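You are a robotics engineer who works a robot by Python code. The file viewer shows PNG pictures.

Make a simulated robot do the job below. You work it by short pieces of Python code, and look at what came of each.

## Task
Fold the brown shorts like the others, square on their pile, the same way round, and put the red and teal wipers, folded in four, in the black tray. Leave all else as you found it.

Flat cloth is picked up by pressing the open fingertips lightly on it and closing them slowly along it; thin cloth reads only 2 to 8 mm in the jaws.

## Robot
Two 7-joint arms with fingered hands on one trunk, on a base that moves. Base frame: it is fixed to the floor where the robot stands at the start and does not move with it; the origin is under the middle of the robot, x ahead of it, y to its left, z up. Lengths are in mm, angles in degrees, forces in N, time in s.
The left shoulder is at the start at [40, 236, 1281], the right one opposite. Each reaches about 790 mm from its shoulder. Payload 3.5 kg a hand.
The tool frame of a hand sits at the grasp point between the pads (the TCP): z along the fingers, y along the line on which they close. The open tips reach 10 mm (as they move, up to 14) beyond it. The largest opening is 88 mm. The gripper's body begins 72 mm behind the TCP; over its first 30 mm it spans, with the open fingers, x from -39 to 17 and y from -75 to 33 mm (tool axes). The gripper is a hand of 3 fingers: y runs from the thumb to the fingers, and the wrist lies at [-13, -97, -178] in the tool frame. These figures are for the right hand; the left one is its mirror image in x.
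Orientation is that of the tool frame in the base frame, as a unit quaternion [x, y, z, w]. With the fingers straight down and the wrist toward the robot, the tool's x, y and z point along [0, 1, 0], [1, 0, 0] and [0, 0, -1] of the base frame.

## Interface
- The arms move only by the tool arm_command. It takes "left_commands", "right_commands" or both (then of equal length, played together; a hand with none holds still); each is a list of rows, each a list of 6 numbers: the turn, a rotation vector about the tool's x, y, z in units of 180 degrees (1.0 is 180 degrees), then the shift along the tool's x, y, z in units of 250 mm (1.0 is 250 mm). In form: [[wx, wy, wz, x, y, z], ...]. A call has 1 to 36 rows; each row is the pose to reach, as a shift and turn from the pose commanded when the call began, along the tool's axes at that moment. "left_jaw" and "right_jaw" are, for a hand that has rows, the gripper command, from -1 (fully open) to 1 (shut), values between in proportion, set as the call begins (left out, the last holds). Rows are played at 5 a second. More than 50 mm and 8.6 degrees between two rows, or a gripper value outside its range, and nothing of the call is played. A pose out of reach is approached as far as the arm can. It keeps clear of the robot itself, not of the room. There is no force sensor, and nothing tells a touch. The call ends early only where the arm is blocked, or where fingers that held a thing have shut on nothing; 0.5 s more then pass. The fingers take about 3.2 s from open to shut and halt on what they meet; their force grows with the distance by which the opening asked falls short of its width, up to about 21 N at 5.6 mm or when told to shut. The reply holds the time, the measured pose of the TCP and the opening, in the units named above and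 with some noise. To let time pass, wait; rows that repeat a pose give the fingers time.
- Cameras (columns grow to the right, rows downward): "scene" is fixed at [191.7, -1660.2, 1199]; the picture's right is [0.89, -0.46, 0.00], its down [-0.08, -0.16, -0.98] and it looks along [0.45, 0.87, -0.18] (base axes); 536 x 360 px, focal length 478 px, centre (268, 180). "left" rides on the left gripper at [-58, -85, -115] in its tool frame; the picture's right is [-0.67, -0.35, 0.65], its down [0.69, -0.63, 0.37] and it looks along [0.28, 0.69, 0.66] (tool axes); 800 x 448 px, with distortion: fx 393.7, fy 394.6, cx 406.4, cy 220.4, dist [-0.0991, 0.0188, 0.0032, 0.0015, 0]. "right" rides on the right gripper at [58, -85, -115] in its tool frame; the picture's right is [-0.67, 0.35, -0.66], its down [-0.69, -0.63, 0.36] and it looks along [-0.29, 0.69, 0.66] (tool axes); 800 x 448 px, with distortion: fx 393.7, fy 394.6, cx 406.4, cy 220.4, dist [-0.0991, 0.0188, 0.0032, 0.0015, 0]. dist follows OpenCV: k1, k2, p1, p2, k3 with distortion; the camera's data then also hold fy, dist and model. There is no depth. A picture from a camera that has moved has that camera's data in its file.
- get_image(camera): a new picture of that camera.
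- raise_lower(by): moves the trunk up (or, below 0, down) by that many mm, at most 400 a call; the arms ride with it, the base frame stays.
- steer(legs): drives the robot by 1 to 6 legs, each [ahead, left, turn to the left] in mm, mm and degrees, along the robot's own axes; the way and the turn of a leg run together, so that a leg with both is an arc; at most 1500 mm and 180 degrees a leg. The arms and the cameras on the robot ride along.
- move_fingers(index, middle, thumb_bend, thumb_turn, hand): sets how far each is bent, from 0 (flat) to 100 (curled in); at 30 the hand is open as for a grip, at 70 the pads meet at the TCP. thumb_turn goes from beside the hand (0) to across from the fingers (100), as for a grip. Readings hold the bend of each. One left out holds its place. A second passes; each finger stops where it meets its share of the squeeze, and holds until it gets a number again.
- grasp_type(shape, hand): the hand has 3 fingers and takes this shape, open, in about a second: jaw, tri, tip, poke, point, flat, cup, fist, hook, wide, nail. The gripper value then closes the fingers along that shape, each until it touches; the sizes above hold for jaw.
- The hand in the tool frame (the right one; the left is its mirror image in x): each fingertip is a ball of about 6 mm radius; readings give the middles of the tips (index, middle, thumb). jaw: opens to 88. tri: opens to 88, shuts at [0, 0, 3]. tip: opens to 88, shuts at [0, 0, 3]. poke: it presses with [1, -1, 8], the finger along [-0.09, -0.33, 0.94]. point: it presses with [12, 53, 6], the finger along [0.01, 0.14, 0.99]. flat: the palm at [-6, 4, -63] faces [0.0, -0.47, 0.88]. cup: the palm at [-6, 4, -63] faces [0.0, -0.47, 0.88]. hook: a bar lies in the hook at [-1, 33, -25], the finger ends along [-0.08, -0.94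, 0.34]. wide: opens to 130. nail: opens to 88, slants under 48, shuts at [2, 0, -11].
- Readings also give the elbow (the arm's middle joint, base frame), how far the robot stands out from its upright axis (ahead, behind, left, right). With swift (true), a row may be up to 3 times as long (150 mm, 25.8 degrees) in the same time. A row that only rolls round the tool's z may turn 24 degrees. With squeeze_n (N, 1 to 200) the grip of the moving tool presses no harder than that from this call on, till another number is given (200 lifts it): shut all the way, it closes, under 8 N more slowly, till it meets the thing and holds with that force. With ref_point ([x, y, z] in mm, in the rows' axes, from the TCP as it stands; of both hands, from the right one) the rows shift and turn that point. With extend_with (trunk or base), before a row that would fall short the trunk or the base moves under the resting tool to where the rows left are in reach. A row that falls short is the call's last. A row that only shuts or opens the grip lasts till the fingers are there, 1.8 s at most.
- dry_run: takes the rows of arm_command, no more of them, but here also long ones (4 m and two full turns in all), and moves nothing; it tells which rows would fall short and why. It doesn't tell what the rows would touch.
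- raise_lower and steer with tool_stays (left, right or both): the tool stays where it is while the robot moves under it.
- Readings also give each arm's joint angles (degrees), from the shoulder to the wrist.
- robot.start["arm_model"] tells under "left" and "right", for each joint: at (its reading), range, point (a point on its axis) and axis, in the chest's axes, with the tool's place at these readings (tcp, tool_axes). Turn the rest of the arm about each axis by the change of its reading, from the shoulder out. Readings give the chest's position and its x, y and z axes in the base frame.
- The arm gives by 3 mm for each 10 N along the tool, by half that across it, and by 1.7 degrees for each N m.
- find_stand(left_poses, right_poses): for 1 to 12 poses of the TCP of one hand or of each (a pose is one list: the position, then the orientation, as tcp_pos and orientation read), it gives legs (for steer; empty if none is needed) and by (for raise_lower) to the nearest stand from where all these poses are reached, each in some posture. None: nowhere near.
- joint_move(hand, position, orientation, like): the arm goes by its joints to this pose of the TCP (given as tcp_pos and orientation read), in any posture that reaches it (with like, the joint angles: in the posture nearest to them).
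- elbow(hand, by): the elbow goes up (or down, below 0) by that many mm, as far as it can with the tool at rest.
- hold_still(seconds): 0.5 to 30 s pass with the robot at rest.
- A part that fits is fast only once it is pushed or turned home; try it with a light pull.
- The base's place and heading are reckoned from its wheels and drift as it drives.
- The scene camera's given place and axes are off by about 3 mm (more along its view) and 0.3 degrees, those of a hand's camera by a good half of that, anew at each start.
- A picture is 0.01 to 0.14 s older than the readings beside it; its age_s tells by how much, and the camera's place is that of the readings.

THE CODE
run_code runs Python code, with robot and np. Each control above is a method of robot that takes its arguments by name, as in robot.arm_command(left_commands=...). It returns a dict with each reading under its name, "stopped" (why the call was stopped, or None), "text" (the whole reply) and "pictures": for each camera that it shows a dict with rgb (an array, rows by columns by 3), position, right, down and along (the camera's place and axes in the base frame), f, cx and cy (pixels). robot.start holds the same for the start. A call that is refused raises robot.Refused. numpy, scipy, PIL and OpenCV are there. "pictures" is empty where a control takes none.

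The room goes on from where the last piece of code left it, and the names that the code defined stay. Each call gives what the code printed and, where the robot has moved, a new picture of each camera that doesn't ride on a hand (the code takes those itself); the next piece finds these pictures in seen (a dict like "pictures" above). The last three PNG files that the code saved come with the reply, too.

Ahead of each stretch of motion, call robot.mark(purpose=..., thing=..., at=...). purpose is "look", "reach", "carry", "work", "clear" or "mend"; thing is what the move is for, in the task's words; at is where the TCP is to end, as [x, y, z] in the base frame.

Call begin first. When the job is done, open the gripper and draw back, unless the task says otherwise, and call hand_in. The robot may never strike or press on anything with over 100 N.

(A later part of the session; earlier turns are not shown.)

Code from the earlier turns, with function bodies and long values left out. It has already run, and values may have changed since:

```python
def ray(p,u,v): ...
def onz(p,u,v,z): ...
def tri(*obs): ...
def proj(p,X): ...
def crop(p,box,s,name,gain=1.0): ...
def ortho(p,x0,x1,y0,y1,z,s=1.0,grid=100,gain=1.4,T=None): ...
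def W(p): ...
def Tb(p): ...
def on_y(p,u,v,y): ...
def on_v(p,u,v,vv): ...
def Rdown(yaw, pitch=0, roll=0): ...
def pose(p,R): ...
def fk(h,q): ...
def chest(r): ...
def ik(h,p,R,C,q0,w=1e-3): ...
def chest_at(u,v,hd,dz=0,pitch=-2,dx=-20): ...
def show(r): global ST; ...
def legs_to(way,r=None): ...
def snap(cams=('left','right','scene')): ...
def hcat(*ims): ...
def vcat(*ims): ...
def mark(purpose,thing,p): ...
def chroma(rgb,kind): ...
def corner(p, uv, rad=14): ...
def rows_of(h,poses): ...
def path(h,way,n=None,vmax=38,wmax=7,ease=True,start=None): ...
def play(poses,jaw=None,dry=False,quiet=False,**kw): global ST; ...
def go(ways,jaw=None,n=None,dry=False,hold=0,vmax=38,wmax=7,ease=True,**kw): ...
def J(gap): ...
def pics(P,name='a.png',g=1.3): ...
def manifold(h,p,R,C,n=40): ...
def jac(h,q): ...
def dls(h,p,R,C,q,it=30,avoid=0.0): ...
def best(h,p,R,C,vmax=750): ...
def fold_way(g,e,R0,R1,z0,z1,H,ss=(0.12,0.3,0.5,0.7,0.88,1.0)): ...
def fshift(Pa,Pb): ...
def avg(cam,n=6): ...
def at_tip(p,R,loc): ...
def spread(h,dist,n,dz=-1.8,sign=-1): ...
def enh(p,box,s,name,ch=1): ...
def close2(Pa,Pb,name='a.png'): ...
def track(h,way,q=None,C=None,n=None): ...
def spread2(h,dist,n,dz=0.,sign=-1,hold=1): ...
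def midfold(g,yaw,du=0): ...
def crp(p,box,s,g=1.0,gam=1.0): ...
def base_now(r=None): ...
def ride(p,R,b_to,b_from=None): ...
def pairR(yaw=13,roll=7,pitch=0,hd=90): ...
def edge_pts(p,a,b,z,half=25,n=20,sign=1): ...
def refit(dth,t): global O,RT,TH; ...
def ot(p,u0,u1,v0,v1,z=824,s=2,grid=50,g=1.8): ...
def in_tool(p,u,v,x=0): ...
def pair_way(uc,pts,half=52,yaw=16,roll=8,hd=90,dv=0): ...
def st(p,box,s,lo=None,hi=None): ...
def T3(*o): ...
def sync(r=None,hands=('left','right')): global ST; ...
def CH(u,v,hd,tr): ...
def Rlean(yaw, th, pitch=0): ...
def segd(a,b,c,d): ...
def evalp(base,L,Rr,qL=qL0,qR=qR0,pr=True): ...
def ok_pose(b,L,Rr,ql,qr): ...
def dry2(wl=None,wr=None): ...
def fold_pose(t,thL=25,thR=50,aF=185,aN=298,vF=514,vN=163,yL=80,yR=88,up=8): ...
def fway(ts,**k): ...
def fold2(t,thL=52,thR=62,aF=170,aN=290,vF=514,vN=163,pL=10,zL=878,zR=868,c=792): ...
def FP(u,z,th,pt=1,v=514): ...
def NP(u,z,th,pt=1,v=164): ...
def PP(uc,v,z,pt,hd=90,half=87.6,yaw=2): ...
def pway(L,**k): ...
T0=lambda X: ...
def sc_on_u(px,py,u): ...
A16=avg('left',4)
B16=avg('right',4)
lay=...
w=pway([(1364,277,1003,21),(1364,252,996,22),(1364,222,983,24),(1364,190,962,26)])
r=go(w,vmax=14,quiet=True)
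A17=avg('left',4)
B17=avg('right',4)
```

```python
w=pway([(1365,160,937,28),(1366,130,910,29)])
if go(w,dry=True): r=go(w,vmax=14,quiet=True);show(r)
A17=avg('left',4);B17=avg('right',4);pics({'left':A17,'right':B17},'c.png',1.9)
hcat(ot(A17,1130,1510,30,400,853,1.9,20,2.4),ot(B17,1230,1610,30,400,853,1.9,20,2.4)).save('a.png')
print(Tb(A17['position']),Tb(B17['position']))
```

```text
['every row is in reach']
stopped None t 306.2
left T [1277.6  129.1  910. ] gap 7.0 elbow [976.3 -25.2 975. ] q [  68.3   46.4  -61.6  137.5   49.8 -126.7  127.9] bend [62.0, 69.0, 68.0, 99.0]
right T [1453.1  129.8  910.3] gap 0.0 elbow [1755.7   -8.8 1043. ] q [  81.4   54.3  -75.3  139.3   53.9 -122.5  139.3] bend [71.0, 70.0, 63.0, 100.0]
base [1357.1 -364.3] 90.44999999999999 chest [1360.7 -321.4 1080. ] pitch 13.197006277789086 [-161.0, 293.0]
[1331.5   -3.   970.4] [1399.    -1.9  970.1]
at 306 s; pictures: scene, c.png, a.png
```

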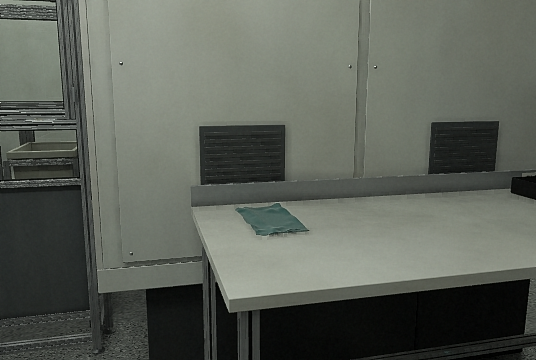

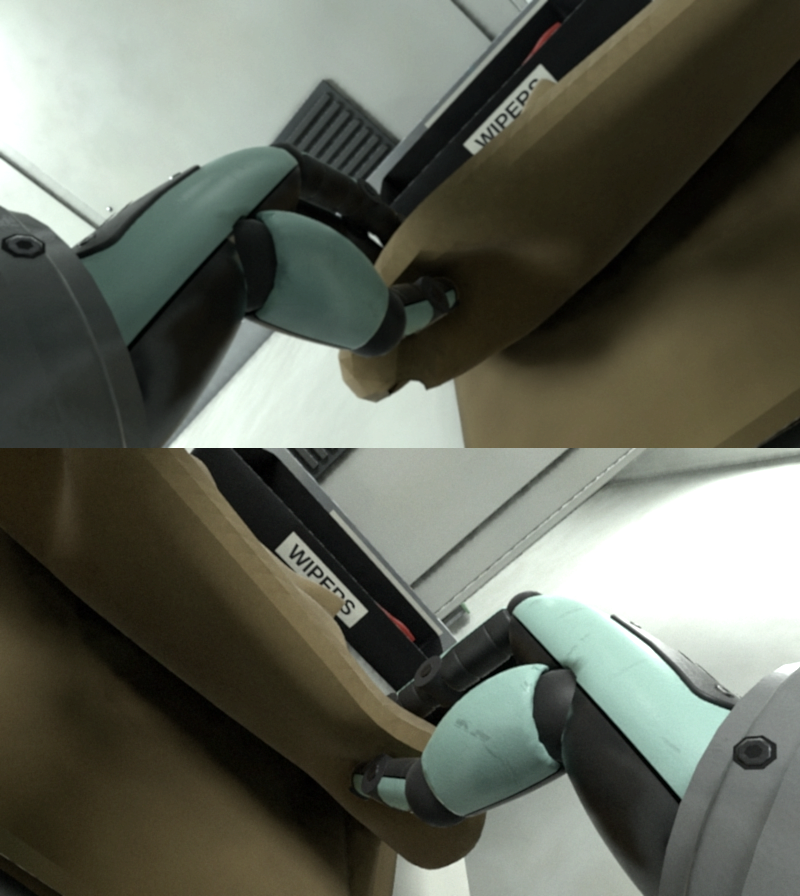

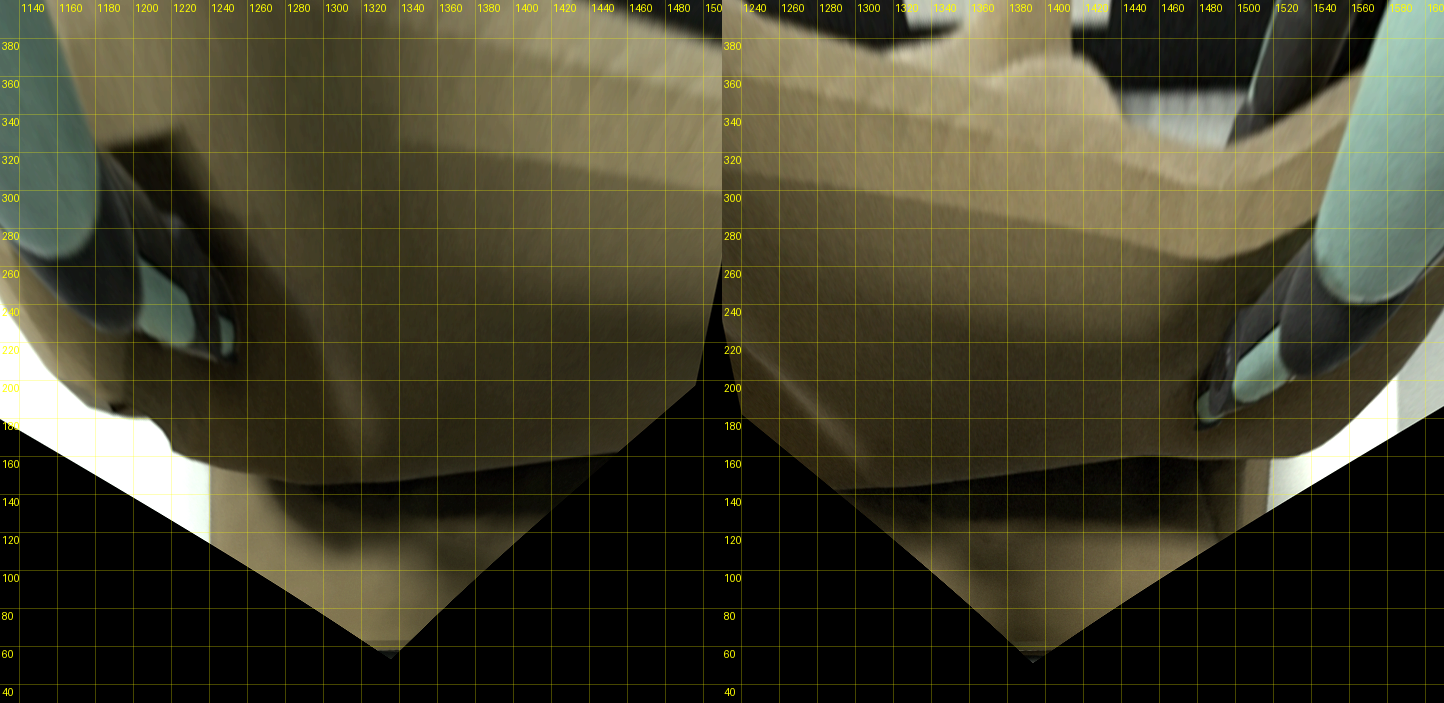

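```python
w=pway([(1367,113,895,30),(1367.5,100,882,31)])
if go(w,dry=True): r=go(w,vmax=11,quiet=True);show(r)
A17=avg('left',4);B17=avg('right',4);pics({'left':A17,'right':B17},'c.png',1.9)
hcat(ot(A17,1130,1510,20,400,860,1.9,20,2.4),ot(B17,1230,1610,20,400,860,1.9,20,2.4)).save('a.png')
rel=pway([(1367.5,84,890,28),(1367.5,76,915,22),(1367.5,80,970,10),(1367.5,90,1030,-5)])
go(rel,dry=True)
```

```text
['every row is in reach']
stopped None t 307.9
left T [1278.8   99.   882.2] gap 7.0 elbow [978.7 -37.9 946. ] q [  63.3   44.4  -67.1  141.    42.6 -131.8  132.1] bend [62.0, 69.0, 68.0, 99.0]
right T [1453.9   99.8  882.4] gap 0.0 elbow [1752.7  -14.5 1009. ] q [  75.5   51.6  -80.   143.    47.3 -131.   145.7] bend [71.0, 70.0, 63.0, 100.0]
base [1357.1 -364.3] 90.44999999999999 chest [1360.7 -321.4 1079.5] pitch 13.220547395650915 [-161.0, 293.0]
["left hand would fall short: row 4, 5, 6, 7, 8 (row 4: the arm would meet the robot's body; short by 8.0 mm and 2.0 degrees; another posture of the arm reaches the last pose; with extend_with the robot looks for a place from which the rows are in reach)", 'right hand would fall short: row 2, 3, 4, 5, 6, 7, 8 (row 2: joint 4 at its end (1 is at the shoulder); short by 9.0 mm and 2.0 degrees; another posture of the arm reaches the last pose; with extend_with the robot looks for a place from which the rows are in reach)']
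at 308 s; pictures: scene, c.png, a.png
```

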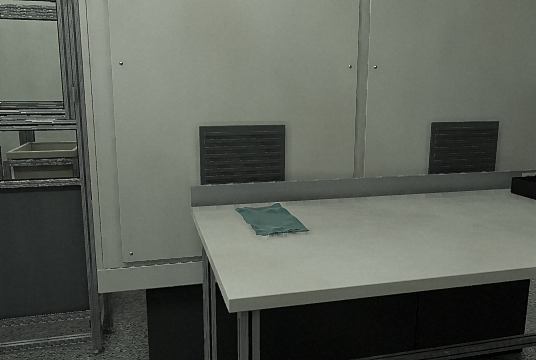

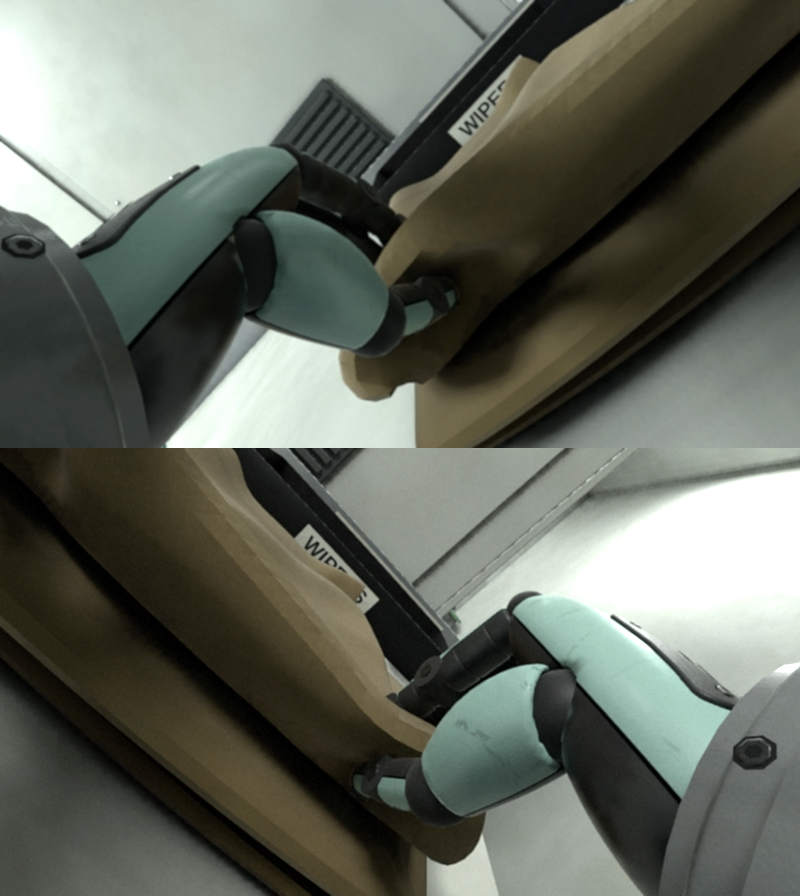

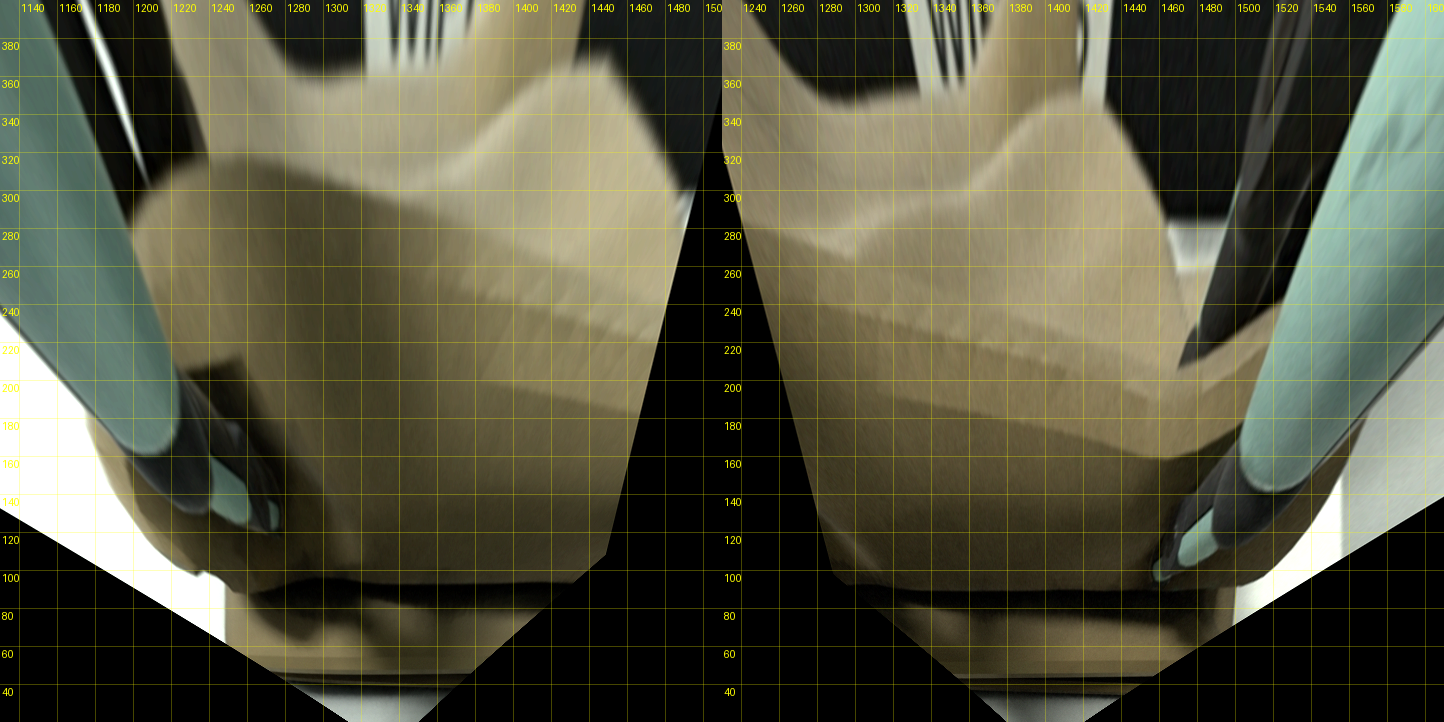

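```python
mark('clear','brown shorts',(1367,30,885))
w=pway([(1367.5,95,884,27)])
if not go(w,dry=True): w=pway([(1367.5,100,883,30)])
r=go(w,jaw={'left':J(62),'right':J(62)},n=11,quiet=True);show(r)
A18=avg('left',2);B18=avg('right',2);pics({'left':A18,'right':B18},'a.png',1.9)
```

```text
['every row is in reach']
stopped None t 310.4
left T [1278.4   94.3  884.1] gap 61.6 elbow [980.8 -38.6 943. ] q [  62.8   43.7  -63.6  141.5   49.  -134.1  131.6] bend [42.0, 42.0, 42.0, 99.0]
right T [1454.9   93.9  884.3] gap 61.3 elbow [1754.6  -14.1 1014. ] q [  76.1   52.3  -77.1  143.9   53.8 -130.3  144.9] bend [41.0, 41.0, 43.0, 99.0]
base [1357.1 -364.3] 90.44999999999999 chest [1360.8 -321.8 1079.5] pitch 13.208776552946256 [-161.0, 293.0]
at 310 s; pictures: scene, a.png
```

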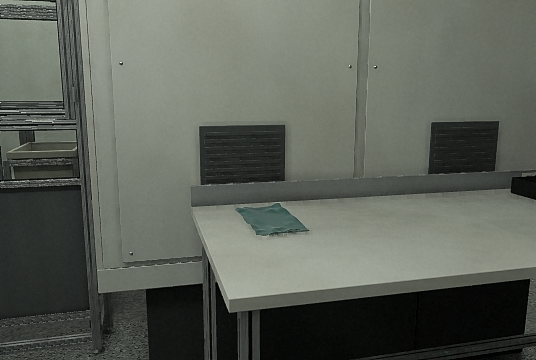

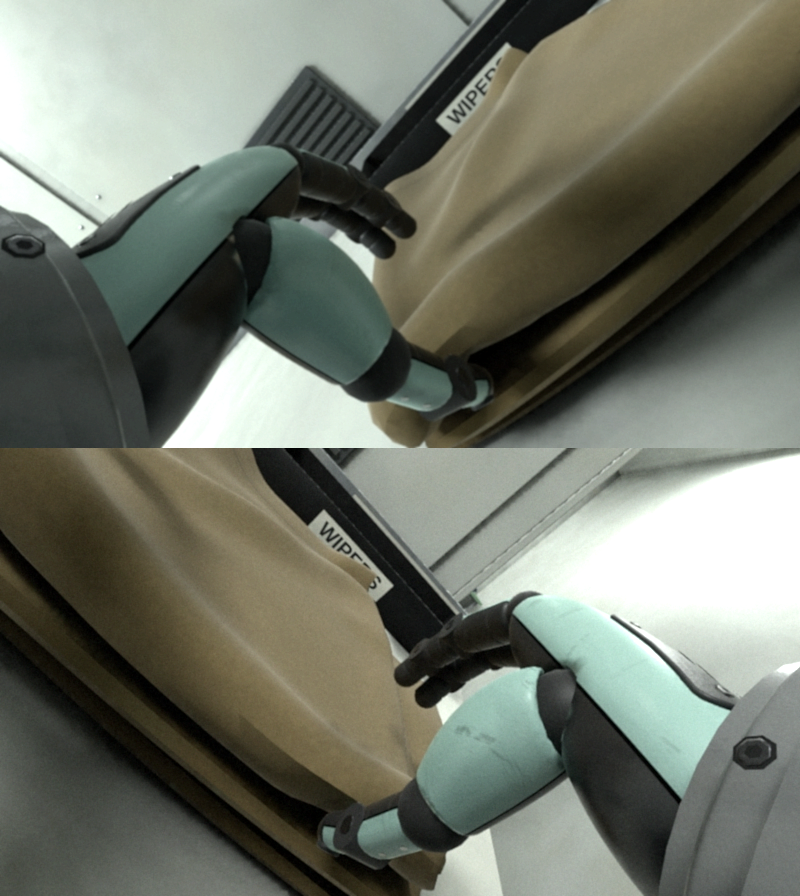

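```python
r=robot.steer(legs=[[-45,0,0]]);sync(r)
a2,b2=pairR(10,5,-6,90)
w=pway([(1367.5,52,905,24),(1367.5,65,960,12)])
w['left'].append(((1285,75,1040),a2));w['right'].append(((1460,75,1040),b2))
if go(w,dry=True): r=go(w,vmax=26,quiet=True)
show(r)
A18=avg('left',6);B18=avg('right',6);pics({'left':A18,'right':B18},'c.png',1.6)
hcat(ot(A18,1170,1620,0,420,858,1.6),ot(B18,1170,1620,0,420,858,1.6)).save('a.png')
```

```text
['every row is in reach']
stopped None t 314.2
left T [1285.4   75.1 1040.1] gap 61.6 elbow [ 998.5  -35.2 1081. ] q [  88.8   47.4  -36.6  116.2  120.5 -134.4  118.2] bend [42.0, 42.0, 42.0, 99.0]
right T [1459.8   75.5 1040.3] gap 61.3 elbow [1766.6  -61.7 1138. ] q [  96.9   61.9  -49.9  119.1  116.6 -112.4  106.8] bend [41.0, 42.0, 43.0, 99.0]
base [1362.  -408.4] 90.55000000000001 chest [1361.1 -366.2 1080.1] pitch 13.197006277789086 [-161.0, 293.0]
at 314 s; pictures: scene, c.png, a.png
```

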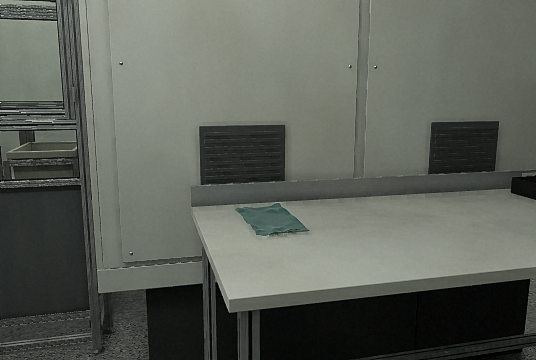

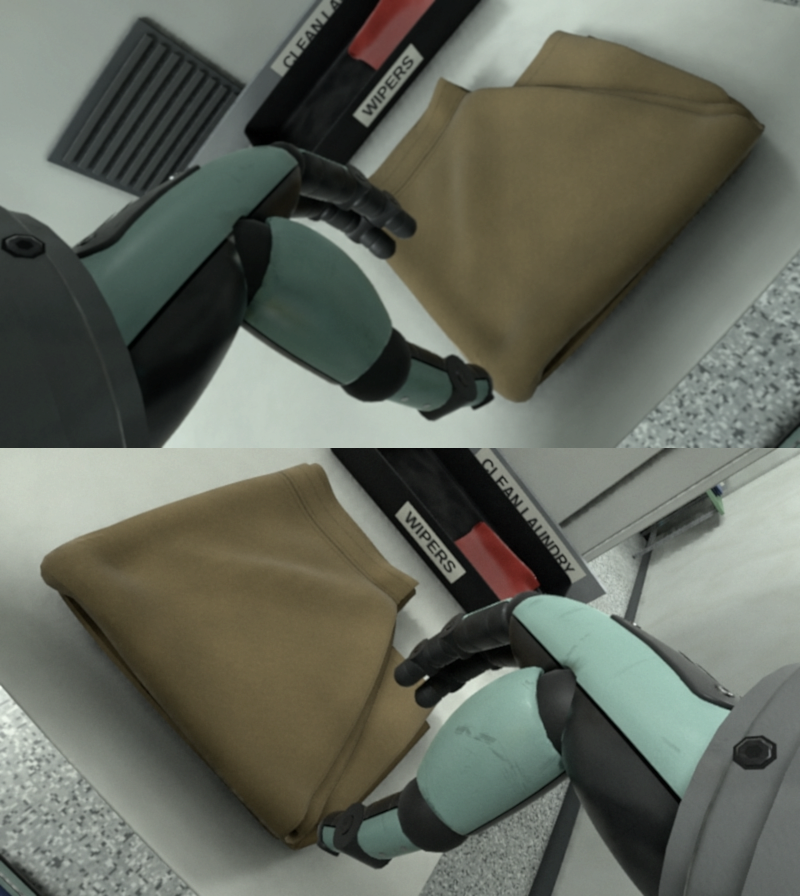

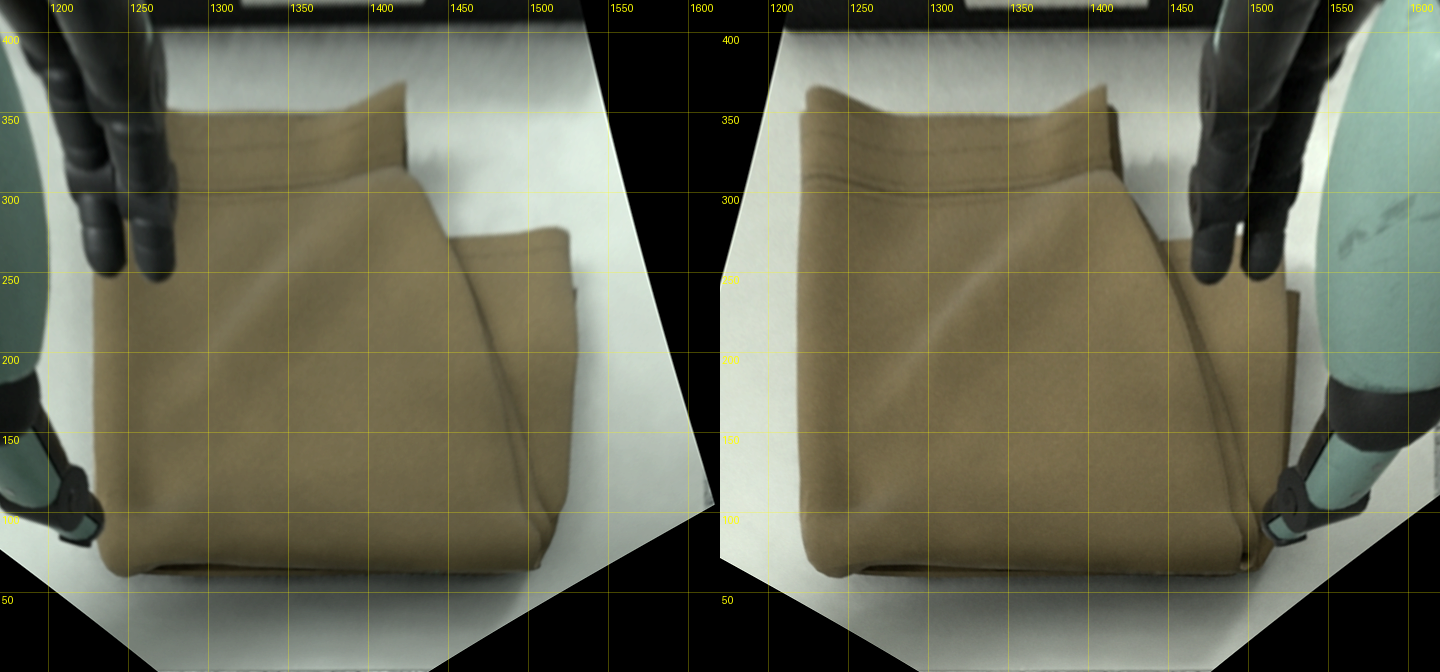

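```python
mark('reach','teal wiper',(213,512,890))
r=robot.steer(legs=legs_to([(215,-248,90)]));sync(r)
r=robot.raise_lower(by=-70);sync(r);show(r)
A19=avg('left',6);B19=avg('right',6);pics({'left':A19,'right':B19},'c.png',1.5)
hcat(ot(A19,-40,420,280,760,824,1.55),ot(B19,-40,420,280,760,824,1.55)).save('a.png')
```

```text
stopped None t 321.7
left T [140.7 245.2 971.8] gap 61.6 elbow [-184.2  129.  1120. ] q [ 121.7   66.5  -67.3  123.   119.  -100.5  109.4] bend [42.0, 42.0, 42.0, 99.0]
right T [315.4 242.5 972.1] gap 61.3 elbow [ 632.9  101.6 1120. ] q [121.1  72.3 -67.4 125.5 119.5 -99.  106.3] bend [41.0, 42.0, 43.0, 99.0]
base [ 209.7 -237.5] 89.75 chest [ 209.6 -162.8 1000.6] pitch 19.852505789778508 [-92.0, 363.0]
at 322 s; pictures: scene, c.png, a.png
```

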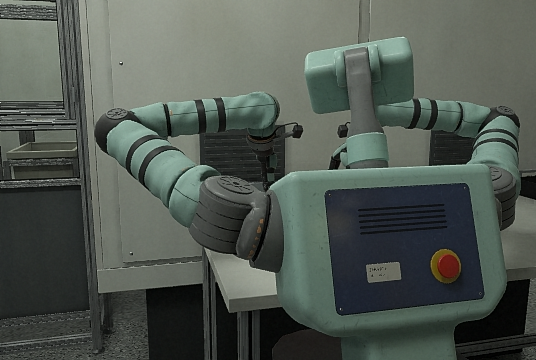

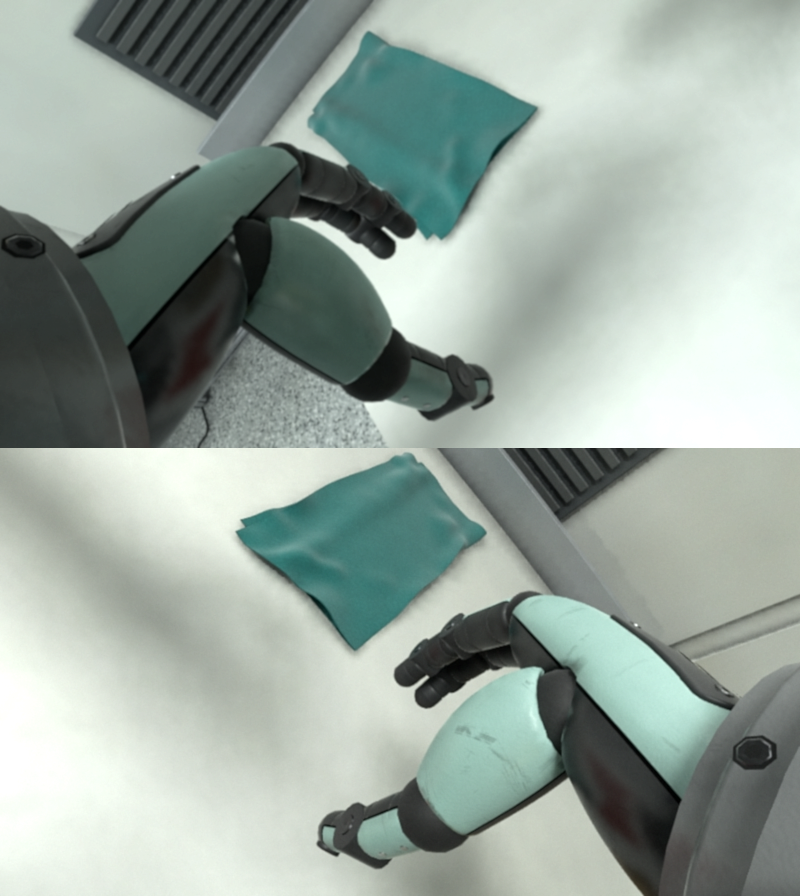

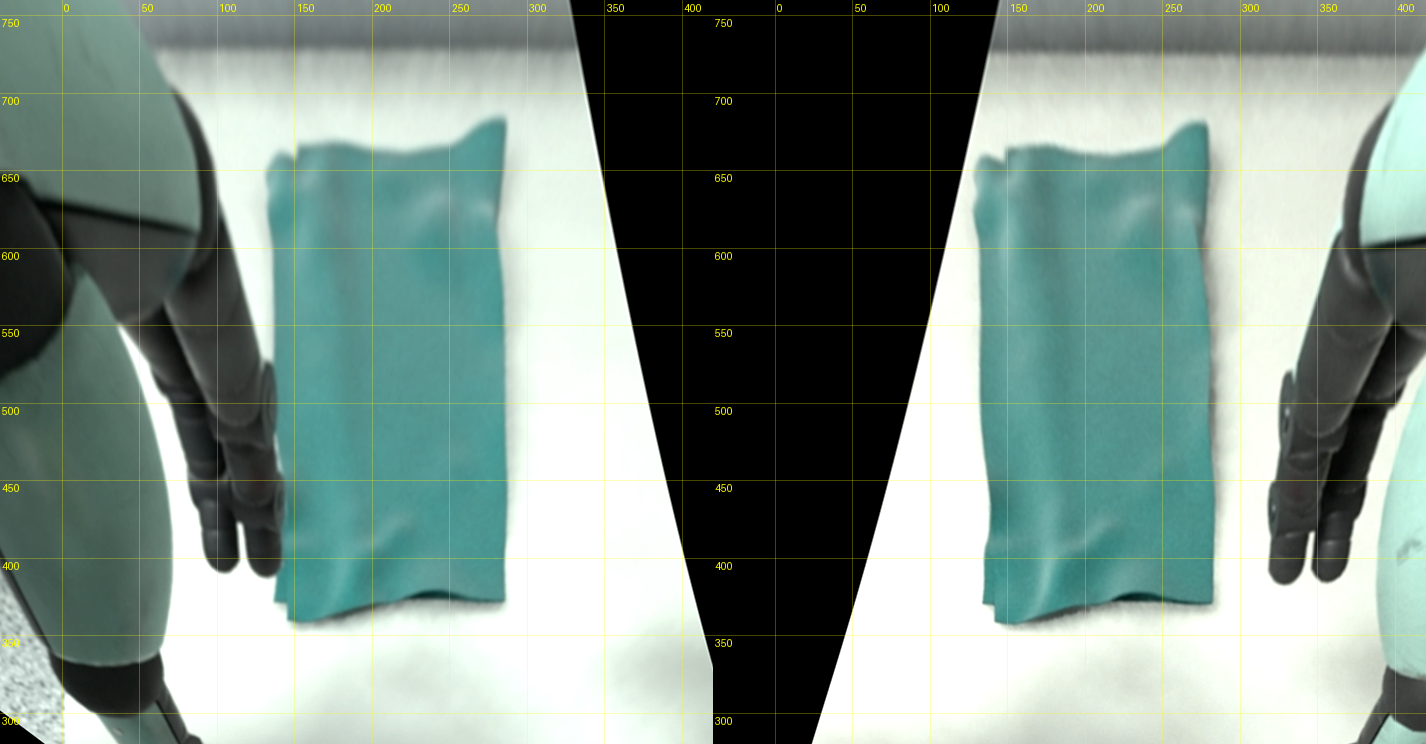

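```python
RL,RR=pairR(5,17.5,3,90.8)
TL0=np.array([168,514,830.5]);TR0=np.array([264,515.4,830.5])
a1,b1_=pairR(8,12,0,90)
w={'left':[((152,400,930),a1),(TL0+[0,-6,45],RL)],'right':[((292,400,930),b1_),(TR0+[0,-6,45],RR)]}
wd={'left':w['left']+[(TL0,RL)],'right':w['right']+[(TR0,RR)]}
if go(wd,dry=True): r=go(w,jaw={'left':J(57),'right':J(57)},vmax=32)
A19=avg('left',5);B19=avg('right',5);pics({'left':A19,'right':B19},'c.png',1.5)
hcat(ot(A19,100,330,440,700,824,2.8,20),ot(B19,100,330,440,700,824,2.8,20)).save('a.png')
print(Tb(A19['position']),Tb(B19['position']))
```

```text
['every row is in reach']
stopped None t 324.7
left T [167.3 508.8 873.8] gap 56.2 elbow [ -97.4  192.2 1001. ] q [101.4  41.7 -62.2  68.2  85.4 -69.1  72.4] bend [44.0, 44.0, 45.0, 99.0]
right T [263.3 509.9 872.9] gap 56.4 elbow [ 521.3  186.4 1002. ] q [101.6  41.4 -62.4  66.4  87.7 -67.2  67.2] bend [44.0, 44.0, 45.0, 99.0]
base [ 209.7 -237.7] 89.75 chest [ 209.5 -161.  1000.2] pitch 19.986577796210273 [-92.0, 363.0]
left err [-0.7  0.8 -1.7] tips [[-4.5, 34.0, 2.2], [8.3, 34.4, 3.0], [-0.5, -34.4, 1.7]]
right err [-0.7  0.5 -2.6] tips [[5.0, 34.3, 1.9], [-8.8, 35.5, 3.0], [-0.1, -34.9, 2.6]]
[182.  416.1 997.1] [251.7 416.7 995.3]
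at 325 s; pictures: scene, c.png, a.png
```

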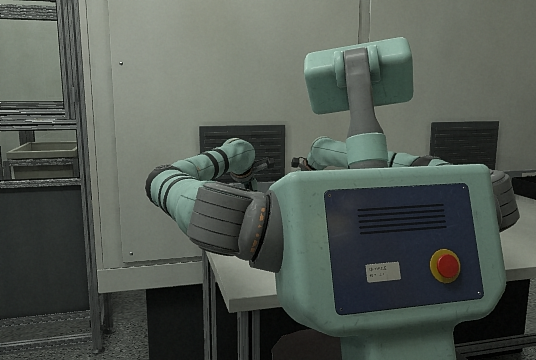

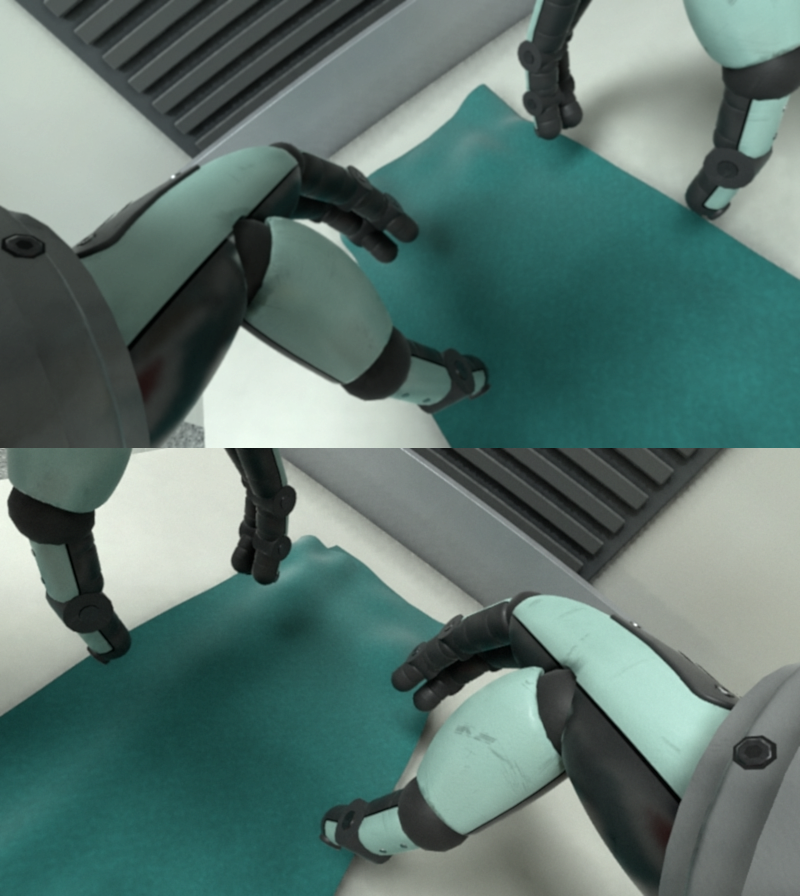

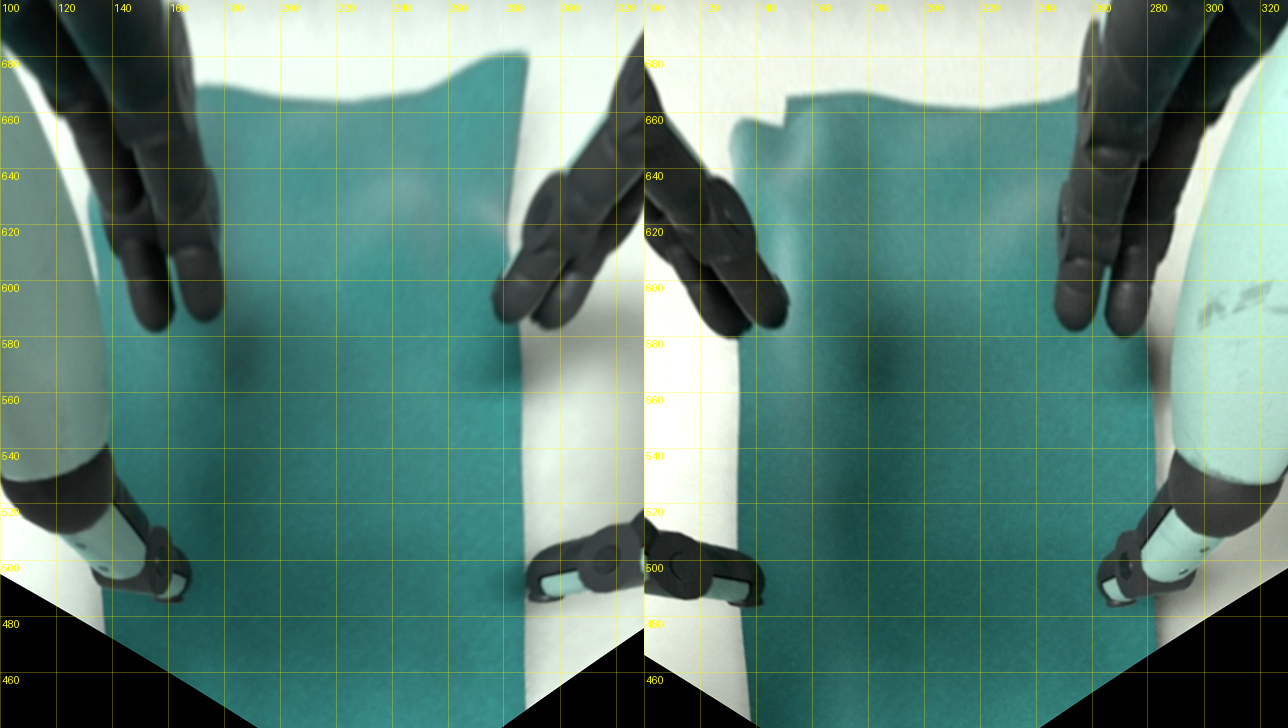

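```python
TL0=np.array([168.5,513.5,831.0]);TR0=np.array([264.5,515,831.3])
r=go({'left':[(TL0+[0,0,10],RL),(TL0,RL)],'right':[(TR0+[0,0,10],RR),(TR0,RR)]},vmax=12,hold=1)
A20=avg('left',2);B20=avg('right',2);pics({'left':A20,'right':B20},'c.png',1.5)
```

```text
stopped None t 326.5
left T [167.6 513.8 832.4] gap 55.6 elbow [-91.3 192.3 978. ] q [ 97.6  39.4 -62.7  65.5  81.4 -64.3  70.1] bend [44.0, 44.0, 45.0, 99.0]
right T [264.5 515.  831.9] gap 55.9 elbow [516.2 186.5 979. ] q [ 97.8  39.2 -62.7  63.5  84.2 -62.4  64.4] bend [44.0, 44.0, 45.0, 99.0]
base [ 209.7 -237.7] 89.75 chest [ 209.5 -163.4 1000.7] pitch 19.82205070006411 [-92.0, 363.0]
left err [-0.9  0.3  1.4] tips [[-4.5, 34.0, 2.2], [8.3, 34.4, 3.0], [-1.2, -34.5, 1.7]]
right err [-0.  -0.   0.6] tips [[5.0, 34.3, 1.9], [-8.8, 35.5, 3.0], [1.2, -34.9, 1.7]]
at 327 s; pictures: scene, c.png
```

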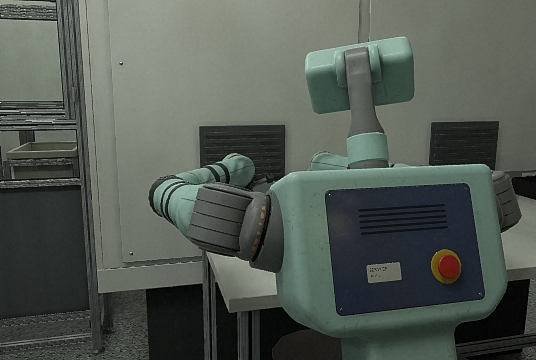

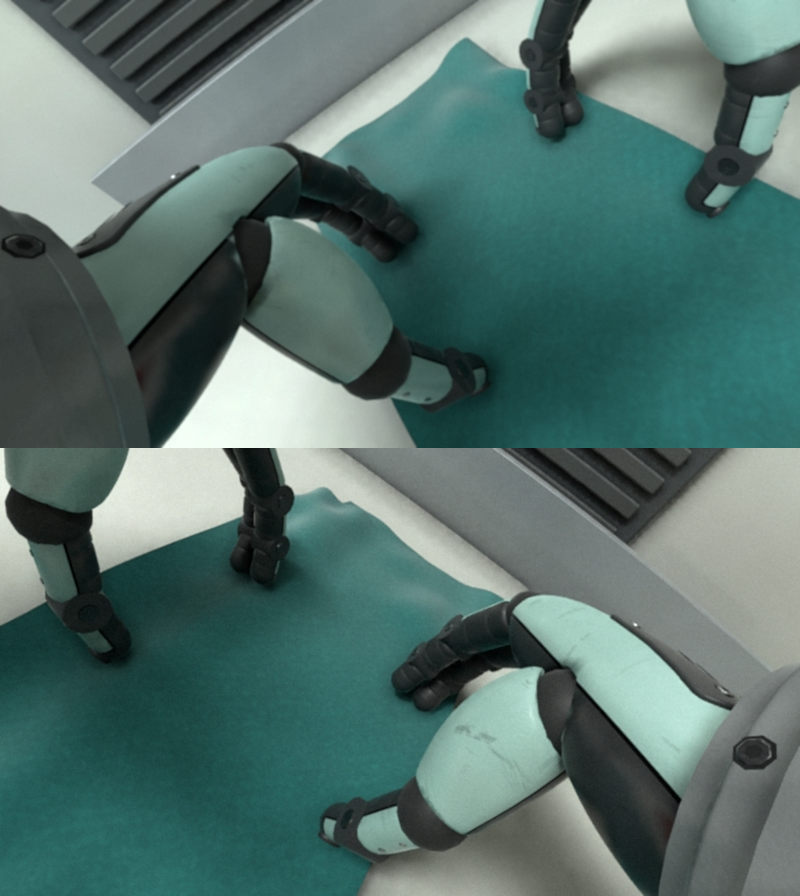

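```python
mark('work','teal wiper',(216,500,1055))
RL,RR=pairR(5,17.5,2.2,90.8)
pl=[(W(TL0+[0,0,-0.2]),RL)]*14;pr=[(W(TR0+[0,0,-0.8]),RR)]*14
r=play({'left':pl,'right':pr},jaw={'left':1,'right':1},squeeze_n=11)
A20=avg('left',2);B20=avg('right',2);pics({'left':A20,'right':B20},'c.png',1.5)
hcat(ot(A20,100,330,440,700,824,2.8,20),ot(B20,100,330,440,700,824,2.8,20)).save('a.png')
```

```text
stopped None t 329.7
left T [168.5 512.8 832.4] gap 3.2 elbow [-90.3 192.5 978. ] q [ 97.8  39.1 -62.7  65.   81.9 -64.6  69.8] bend [71.0, 69.0, 67.0, 100.0]
right T [262.  514.4 832.4] gap 4.9 elbow [512.9 187.9 979. ] q [ 98.1  38.6 -62.5  62.4  85.4 -62.9  63.6] bend [70.0, 65.0, 68.0, 100.0]
base [ 209.6 -237.7] 89.75 chest [ 209.2 -164.  1000.4] pitch 19.803780447326723 [-92.0, 363.0]
left err [ 0.  -0.7  1.6] tips [[-6.7, 2.2, 2.6], [8.9, 9.3, 2.7], [-1.8, -9.5, 2.6]]
right err [-2.5 -0.6  1.9] tips [[3.5, 2.6, 2.9], [-9.0, 12.8, 1.9], [-1.9, -11.1, 2.8]]
at 330 s; pictures: scene, c.png, a.png
```

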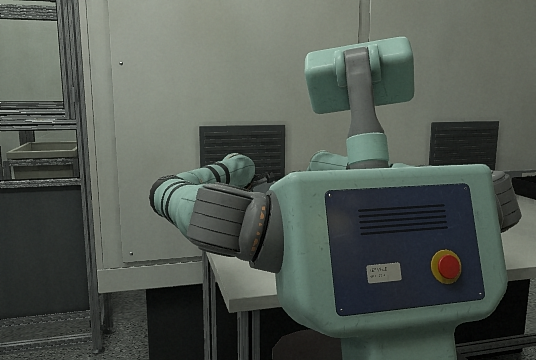

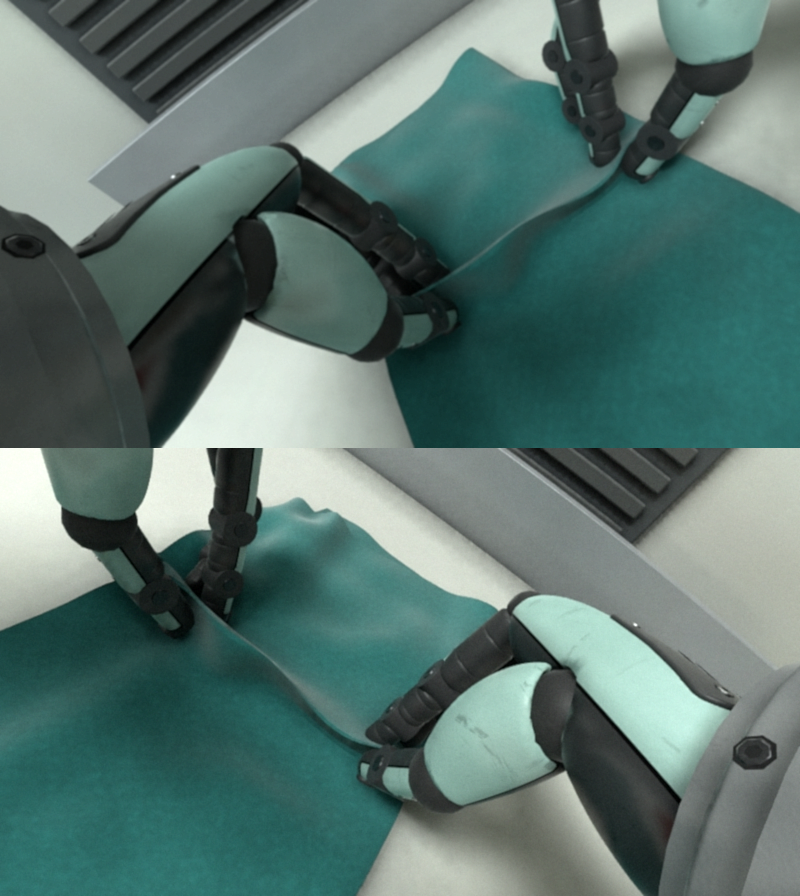

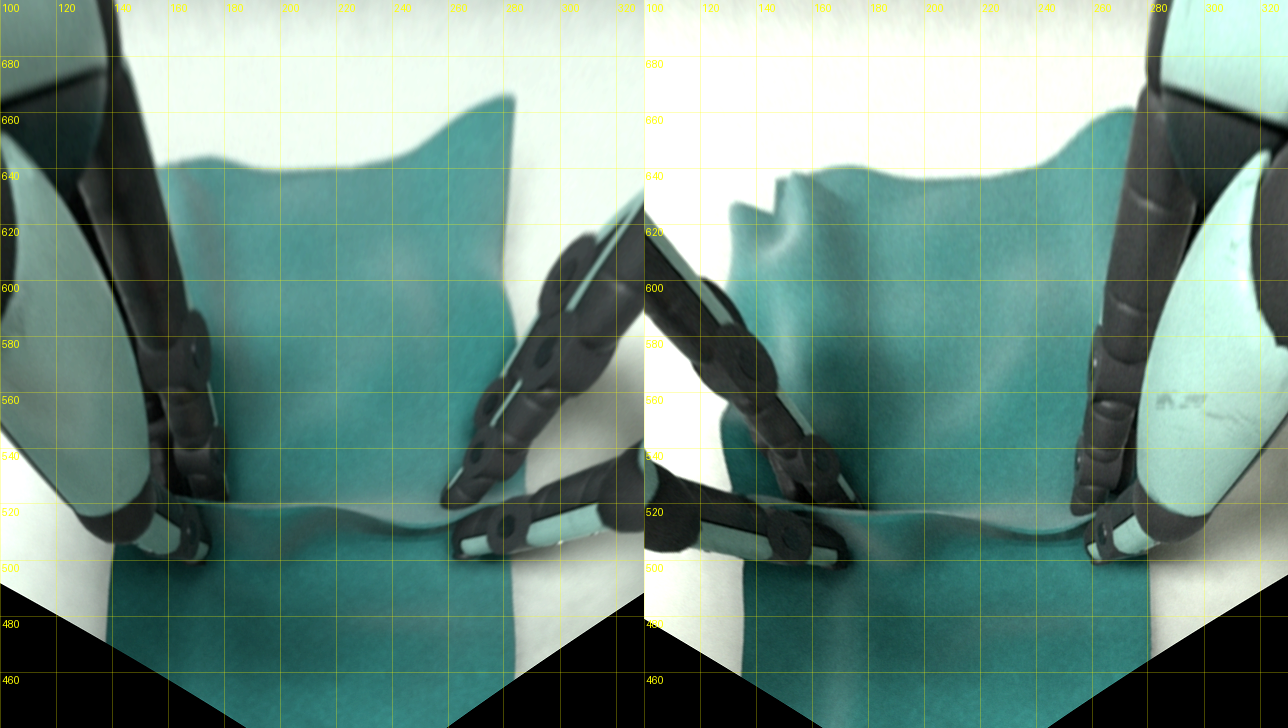

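```python
zs=[1.5,3,3.5,4,6,12,21,32,44,54,60]
pl=[(W(TL0+[0,0,z]),RL) for z in zs];pr=[(W(TR0+[-1.5*min(1,z/10),0,z]),RR) for z in zs]
r=play({'left':pl,'right':pr},jaw={'left':1,'right':1},squeeze_n=11)
A20=avg('left',2);B20=avg('right',2);pics({'left':A20,'right':B20},'c.png',1.5)
hcat(ot(A20,100,330,400,680,824,2.8,20),ot(B20,100,330,400,680,824,2.8,20)).save('a.png')
```

```text
stopped None t 332.7
left T [168.4 514.3 888.9] gap 2.4 elbow [ -87.6  194.  1007. ] q [102.9  40.3 -60.5  64.6  87.5 -71.5  70.3] bend [70.0, 70.0, 68.0, 100.0]
right T [262.6 515.9 888.9] gap 4.6 elbow [ 509.6  189.3 1008. ] q [103.3  39.6 -60.4  61.9  90.6 -70.2  64.6] bend [70.0, 66.0, 68.0, 100.0]
base [ 209.7 -237.7] 89.75 chest [ 209.6 -161.1 1000.2] pitch 19.98048114433876 [-92.0, 363.0]
left err [-0.1  0.8 -2.1] tips [[-6.7, 2.2, 2.6], [9.2, 7.1, 1.8], [-1.8, -9.5, 2.6]]
right err [-0.4  0.9 -2.4] tips [[2.1, 2.0, 2.6], [-9.1, 12.4, 1.8], [-2.3, -8.5, 2.4]]
at 333 s; pictures: scene, c.png, a.png
```

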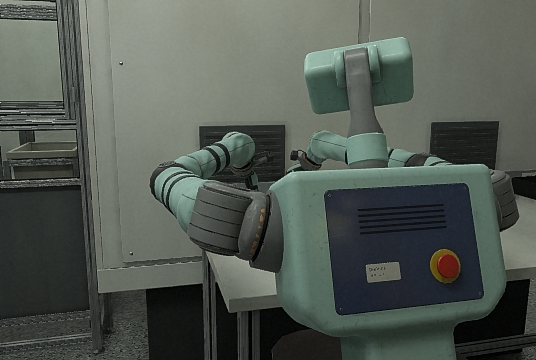

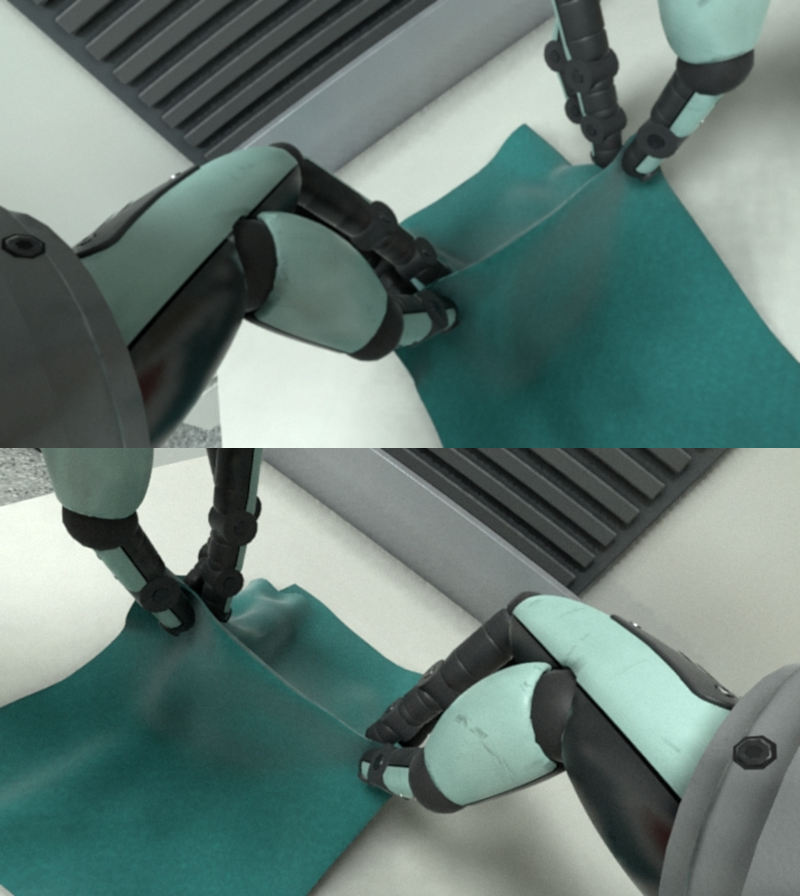

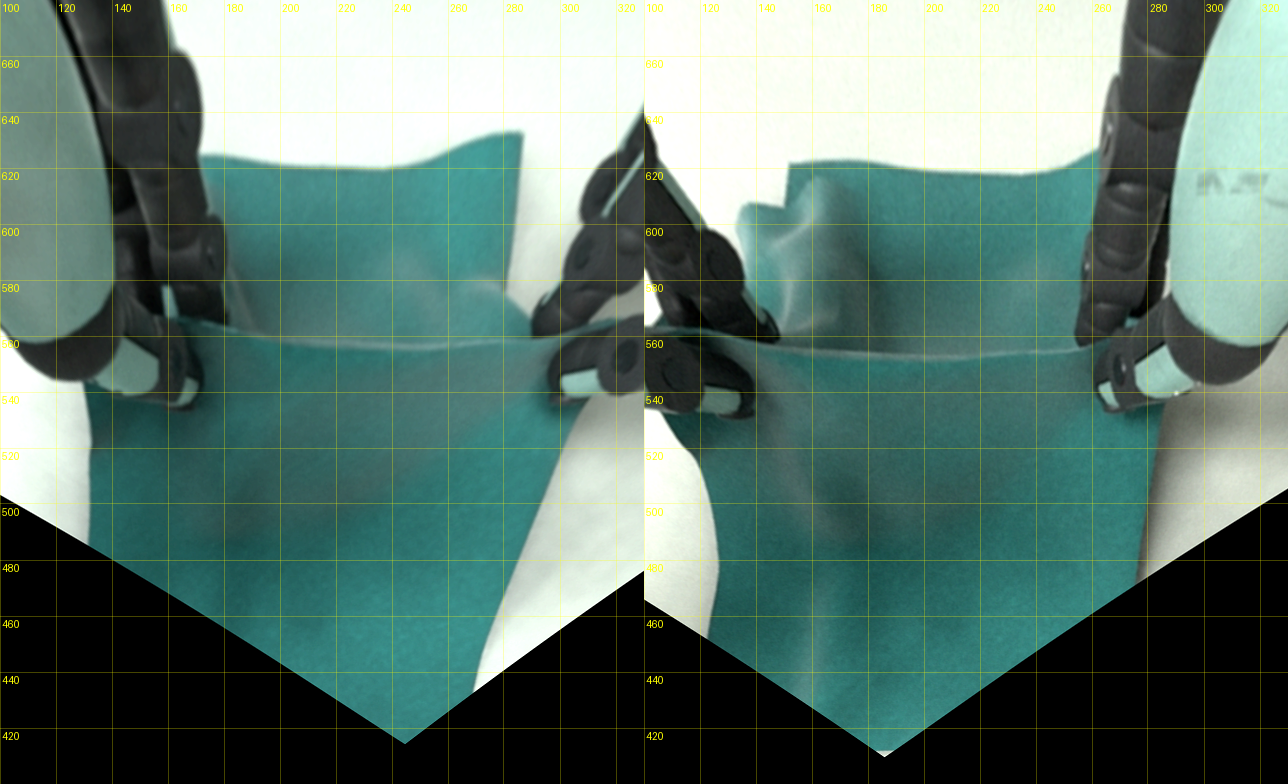

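```python
mark('carry','teal wiper',(1290,595,850))
def tway(uc,pts,hd=90.5,half=47.3,yaw=5,roll=17.5):
    L=[];Rr=[]
    for v,z,pt in pts:
        a,b=pairR(yaw,roll,pt,hd);d=half*np.array([np.sin(np.radians(hd)),-np.cos(np.radians(hd)),0]);c=np.array([uc,v,z],float)
        L.append((c-d,a));Rr.append((c+d,b))
    return {'left':L,'right':Rr}
w=tway(215.7,[(513,935,2),(505,985,2),(440,1035,2),(335,1060,2)],hd=90.8)
if go(w,dry=True): r=go(w,vmax=22,quiet=True);show(r)
A20=avg('left',2);B20=avg('right',2);S=avg('scene',4);pics({'left':A20,'right':B20},'c.png',1.5)
crp(S,(200,70,360,200),6,1.8).save('a.png')
```

```text
['every row is in reach']
stopped None t 336.8
left T [ 168.3  334.8 1057.8] gap 2.4 elbow [-157.8  145.2 1119. ] q [122.2  60.5 -60.3 102.4 112.9 -97.4 104.8] bend [70.0, 70.0, 68.0, 100.0]
right T [ 262.8  336.5 1058. ] gap 4.6 elbow [ 586.6  136.6 1118. ] q [121.8  61.2 -60.3 101.5 113.4 -94.7  99.7] bend [70.0, 66.0, 68.0, 100.0]
base [ 209.7 -237.7] 89.75 chest [ 209.6 -161.3  998. ] pitch 20.114662139478757 [-92.0, 363.0]
at 338 s; pictures: scene, c.png, a.png
```

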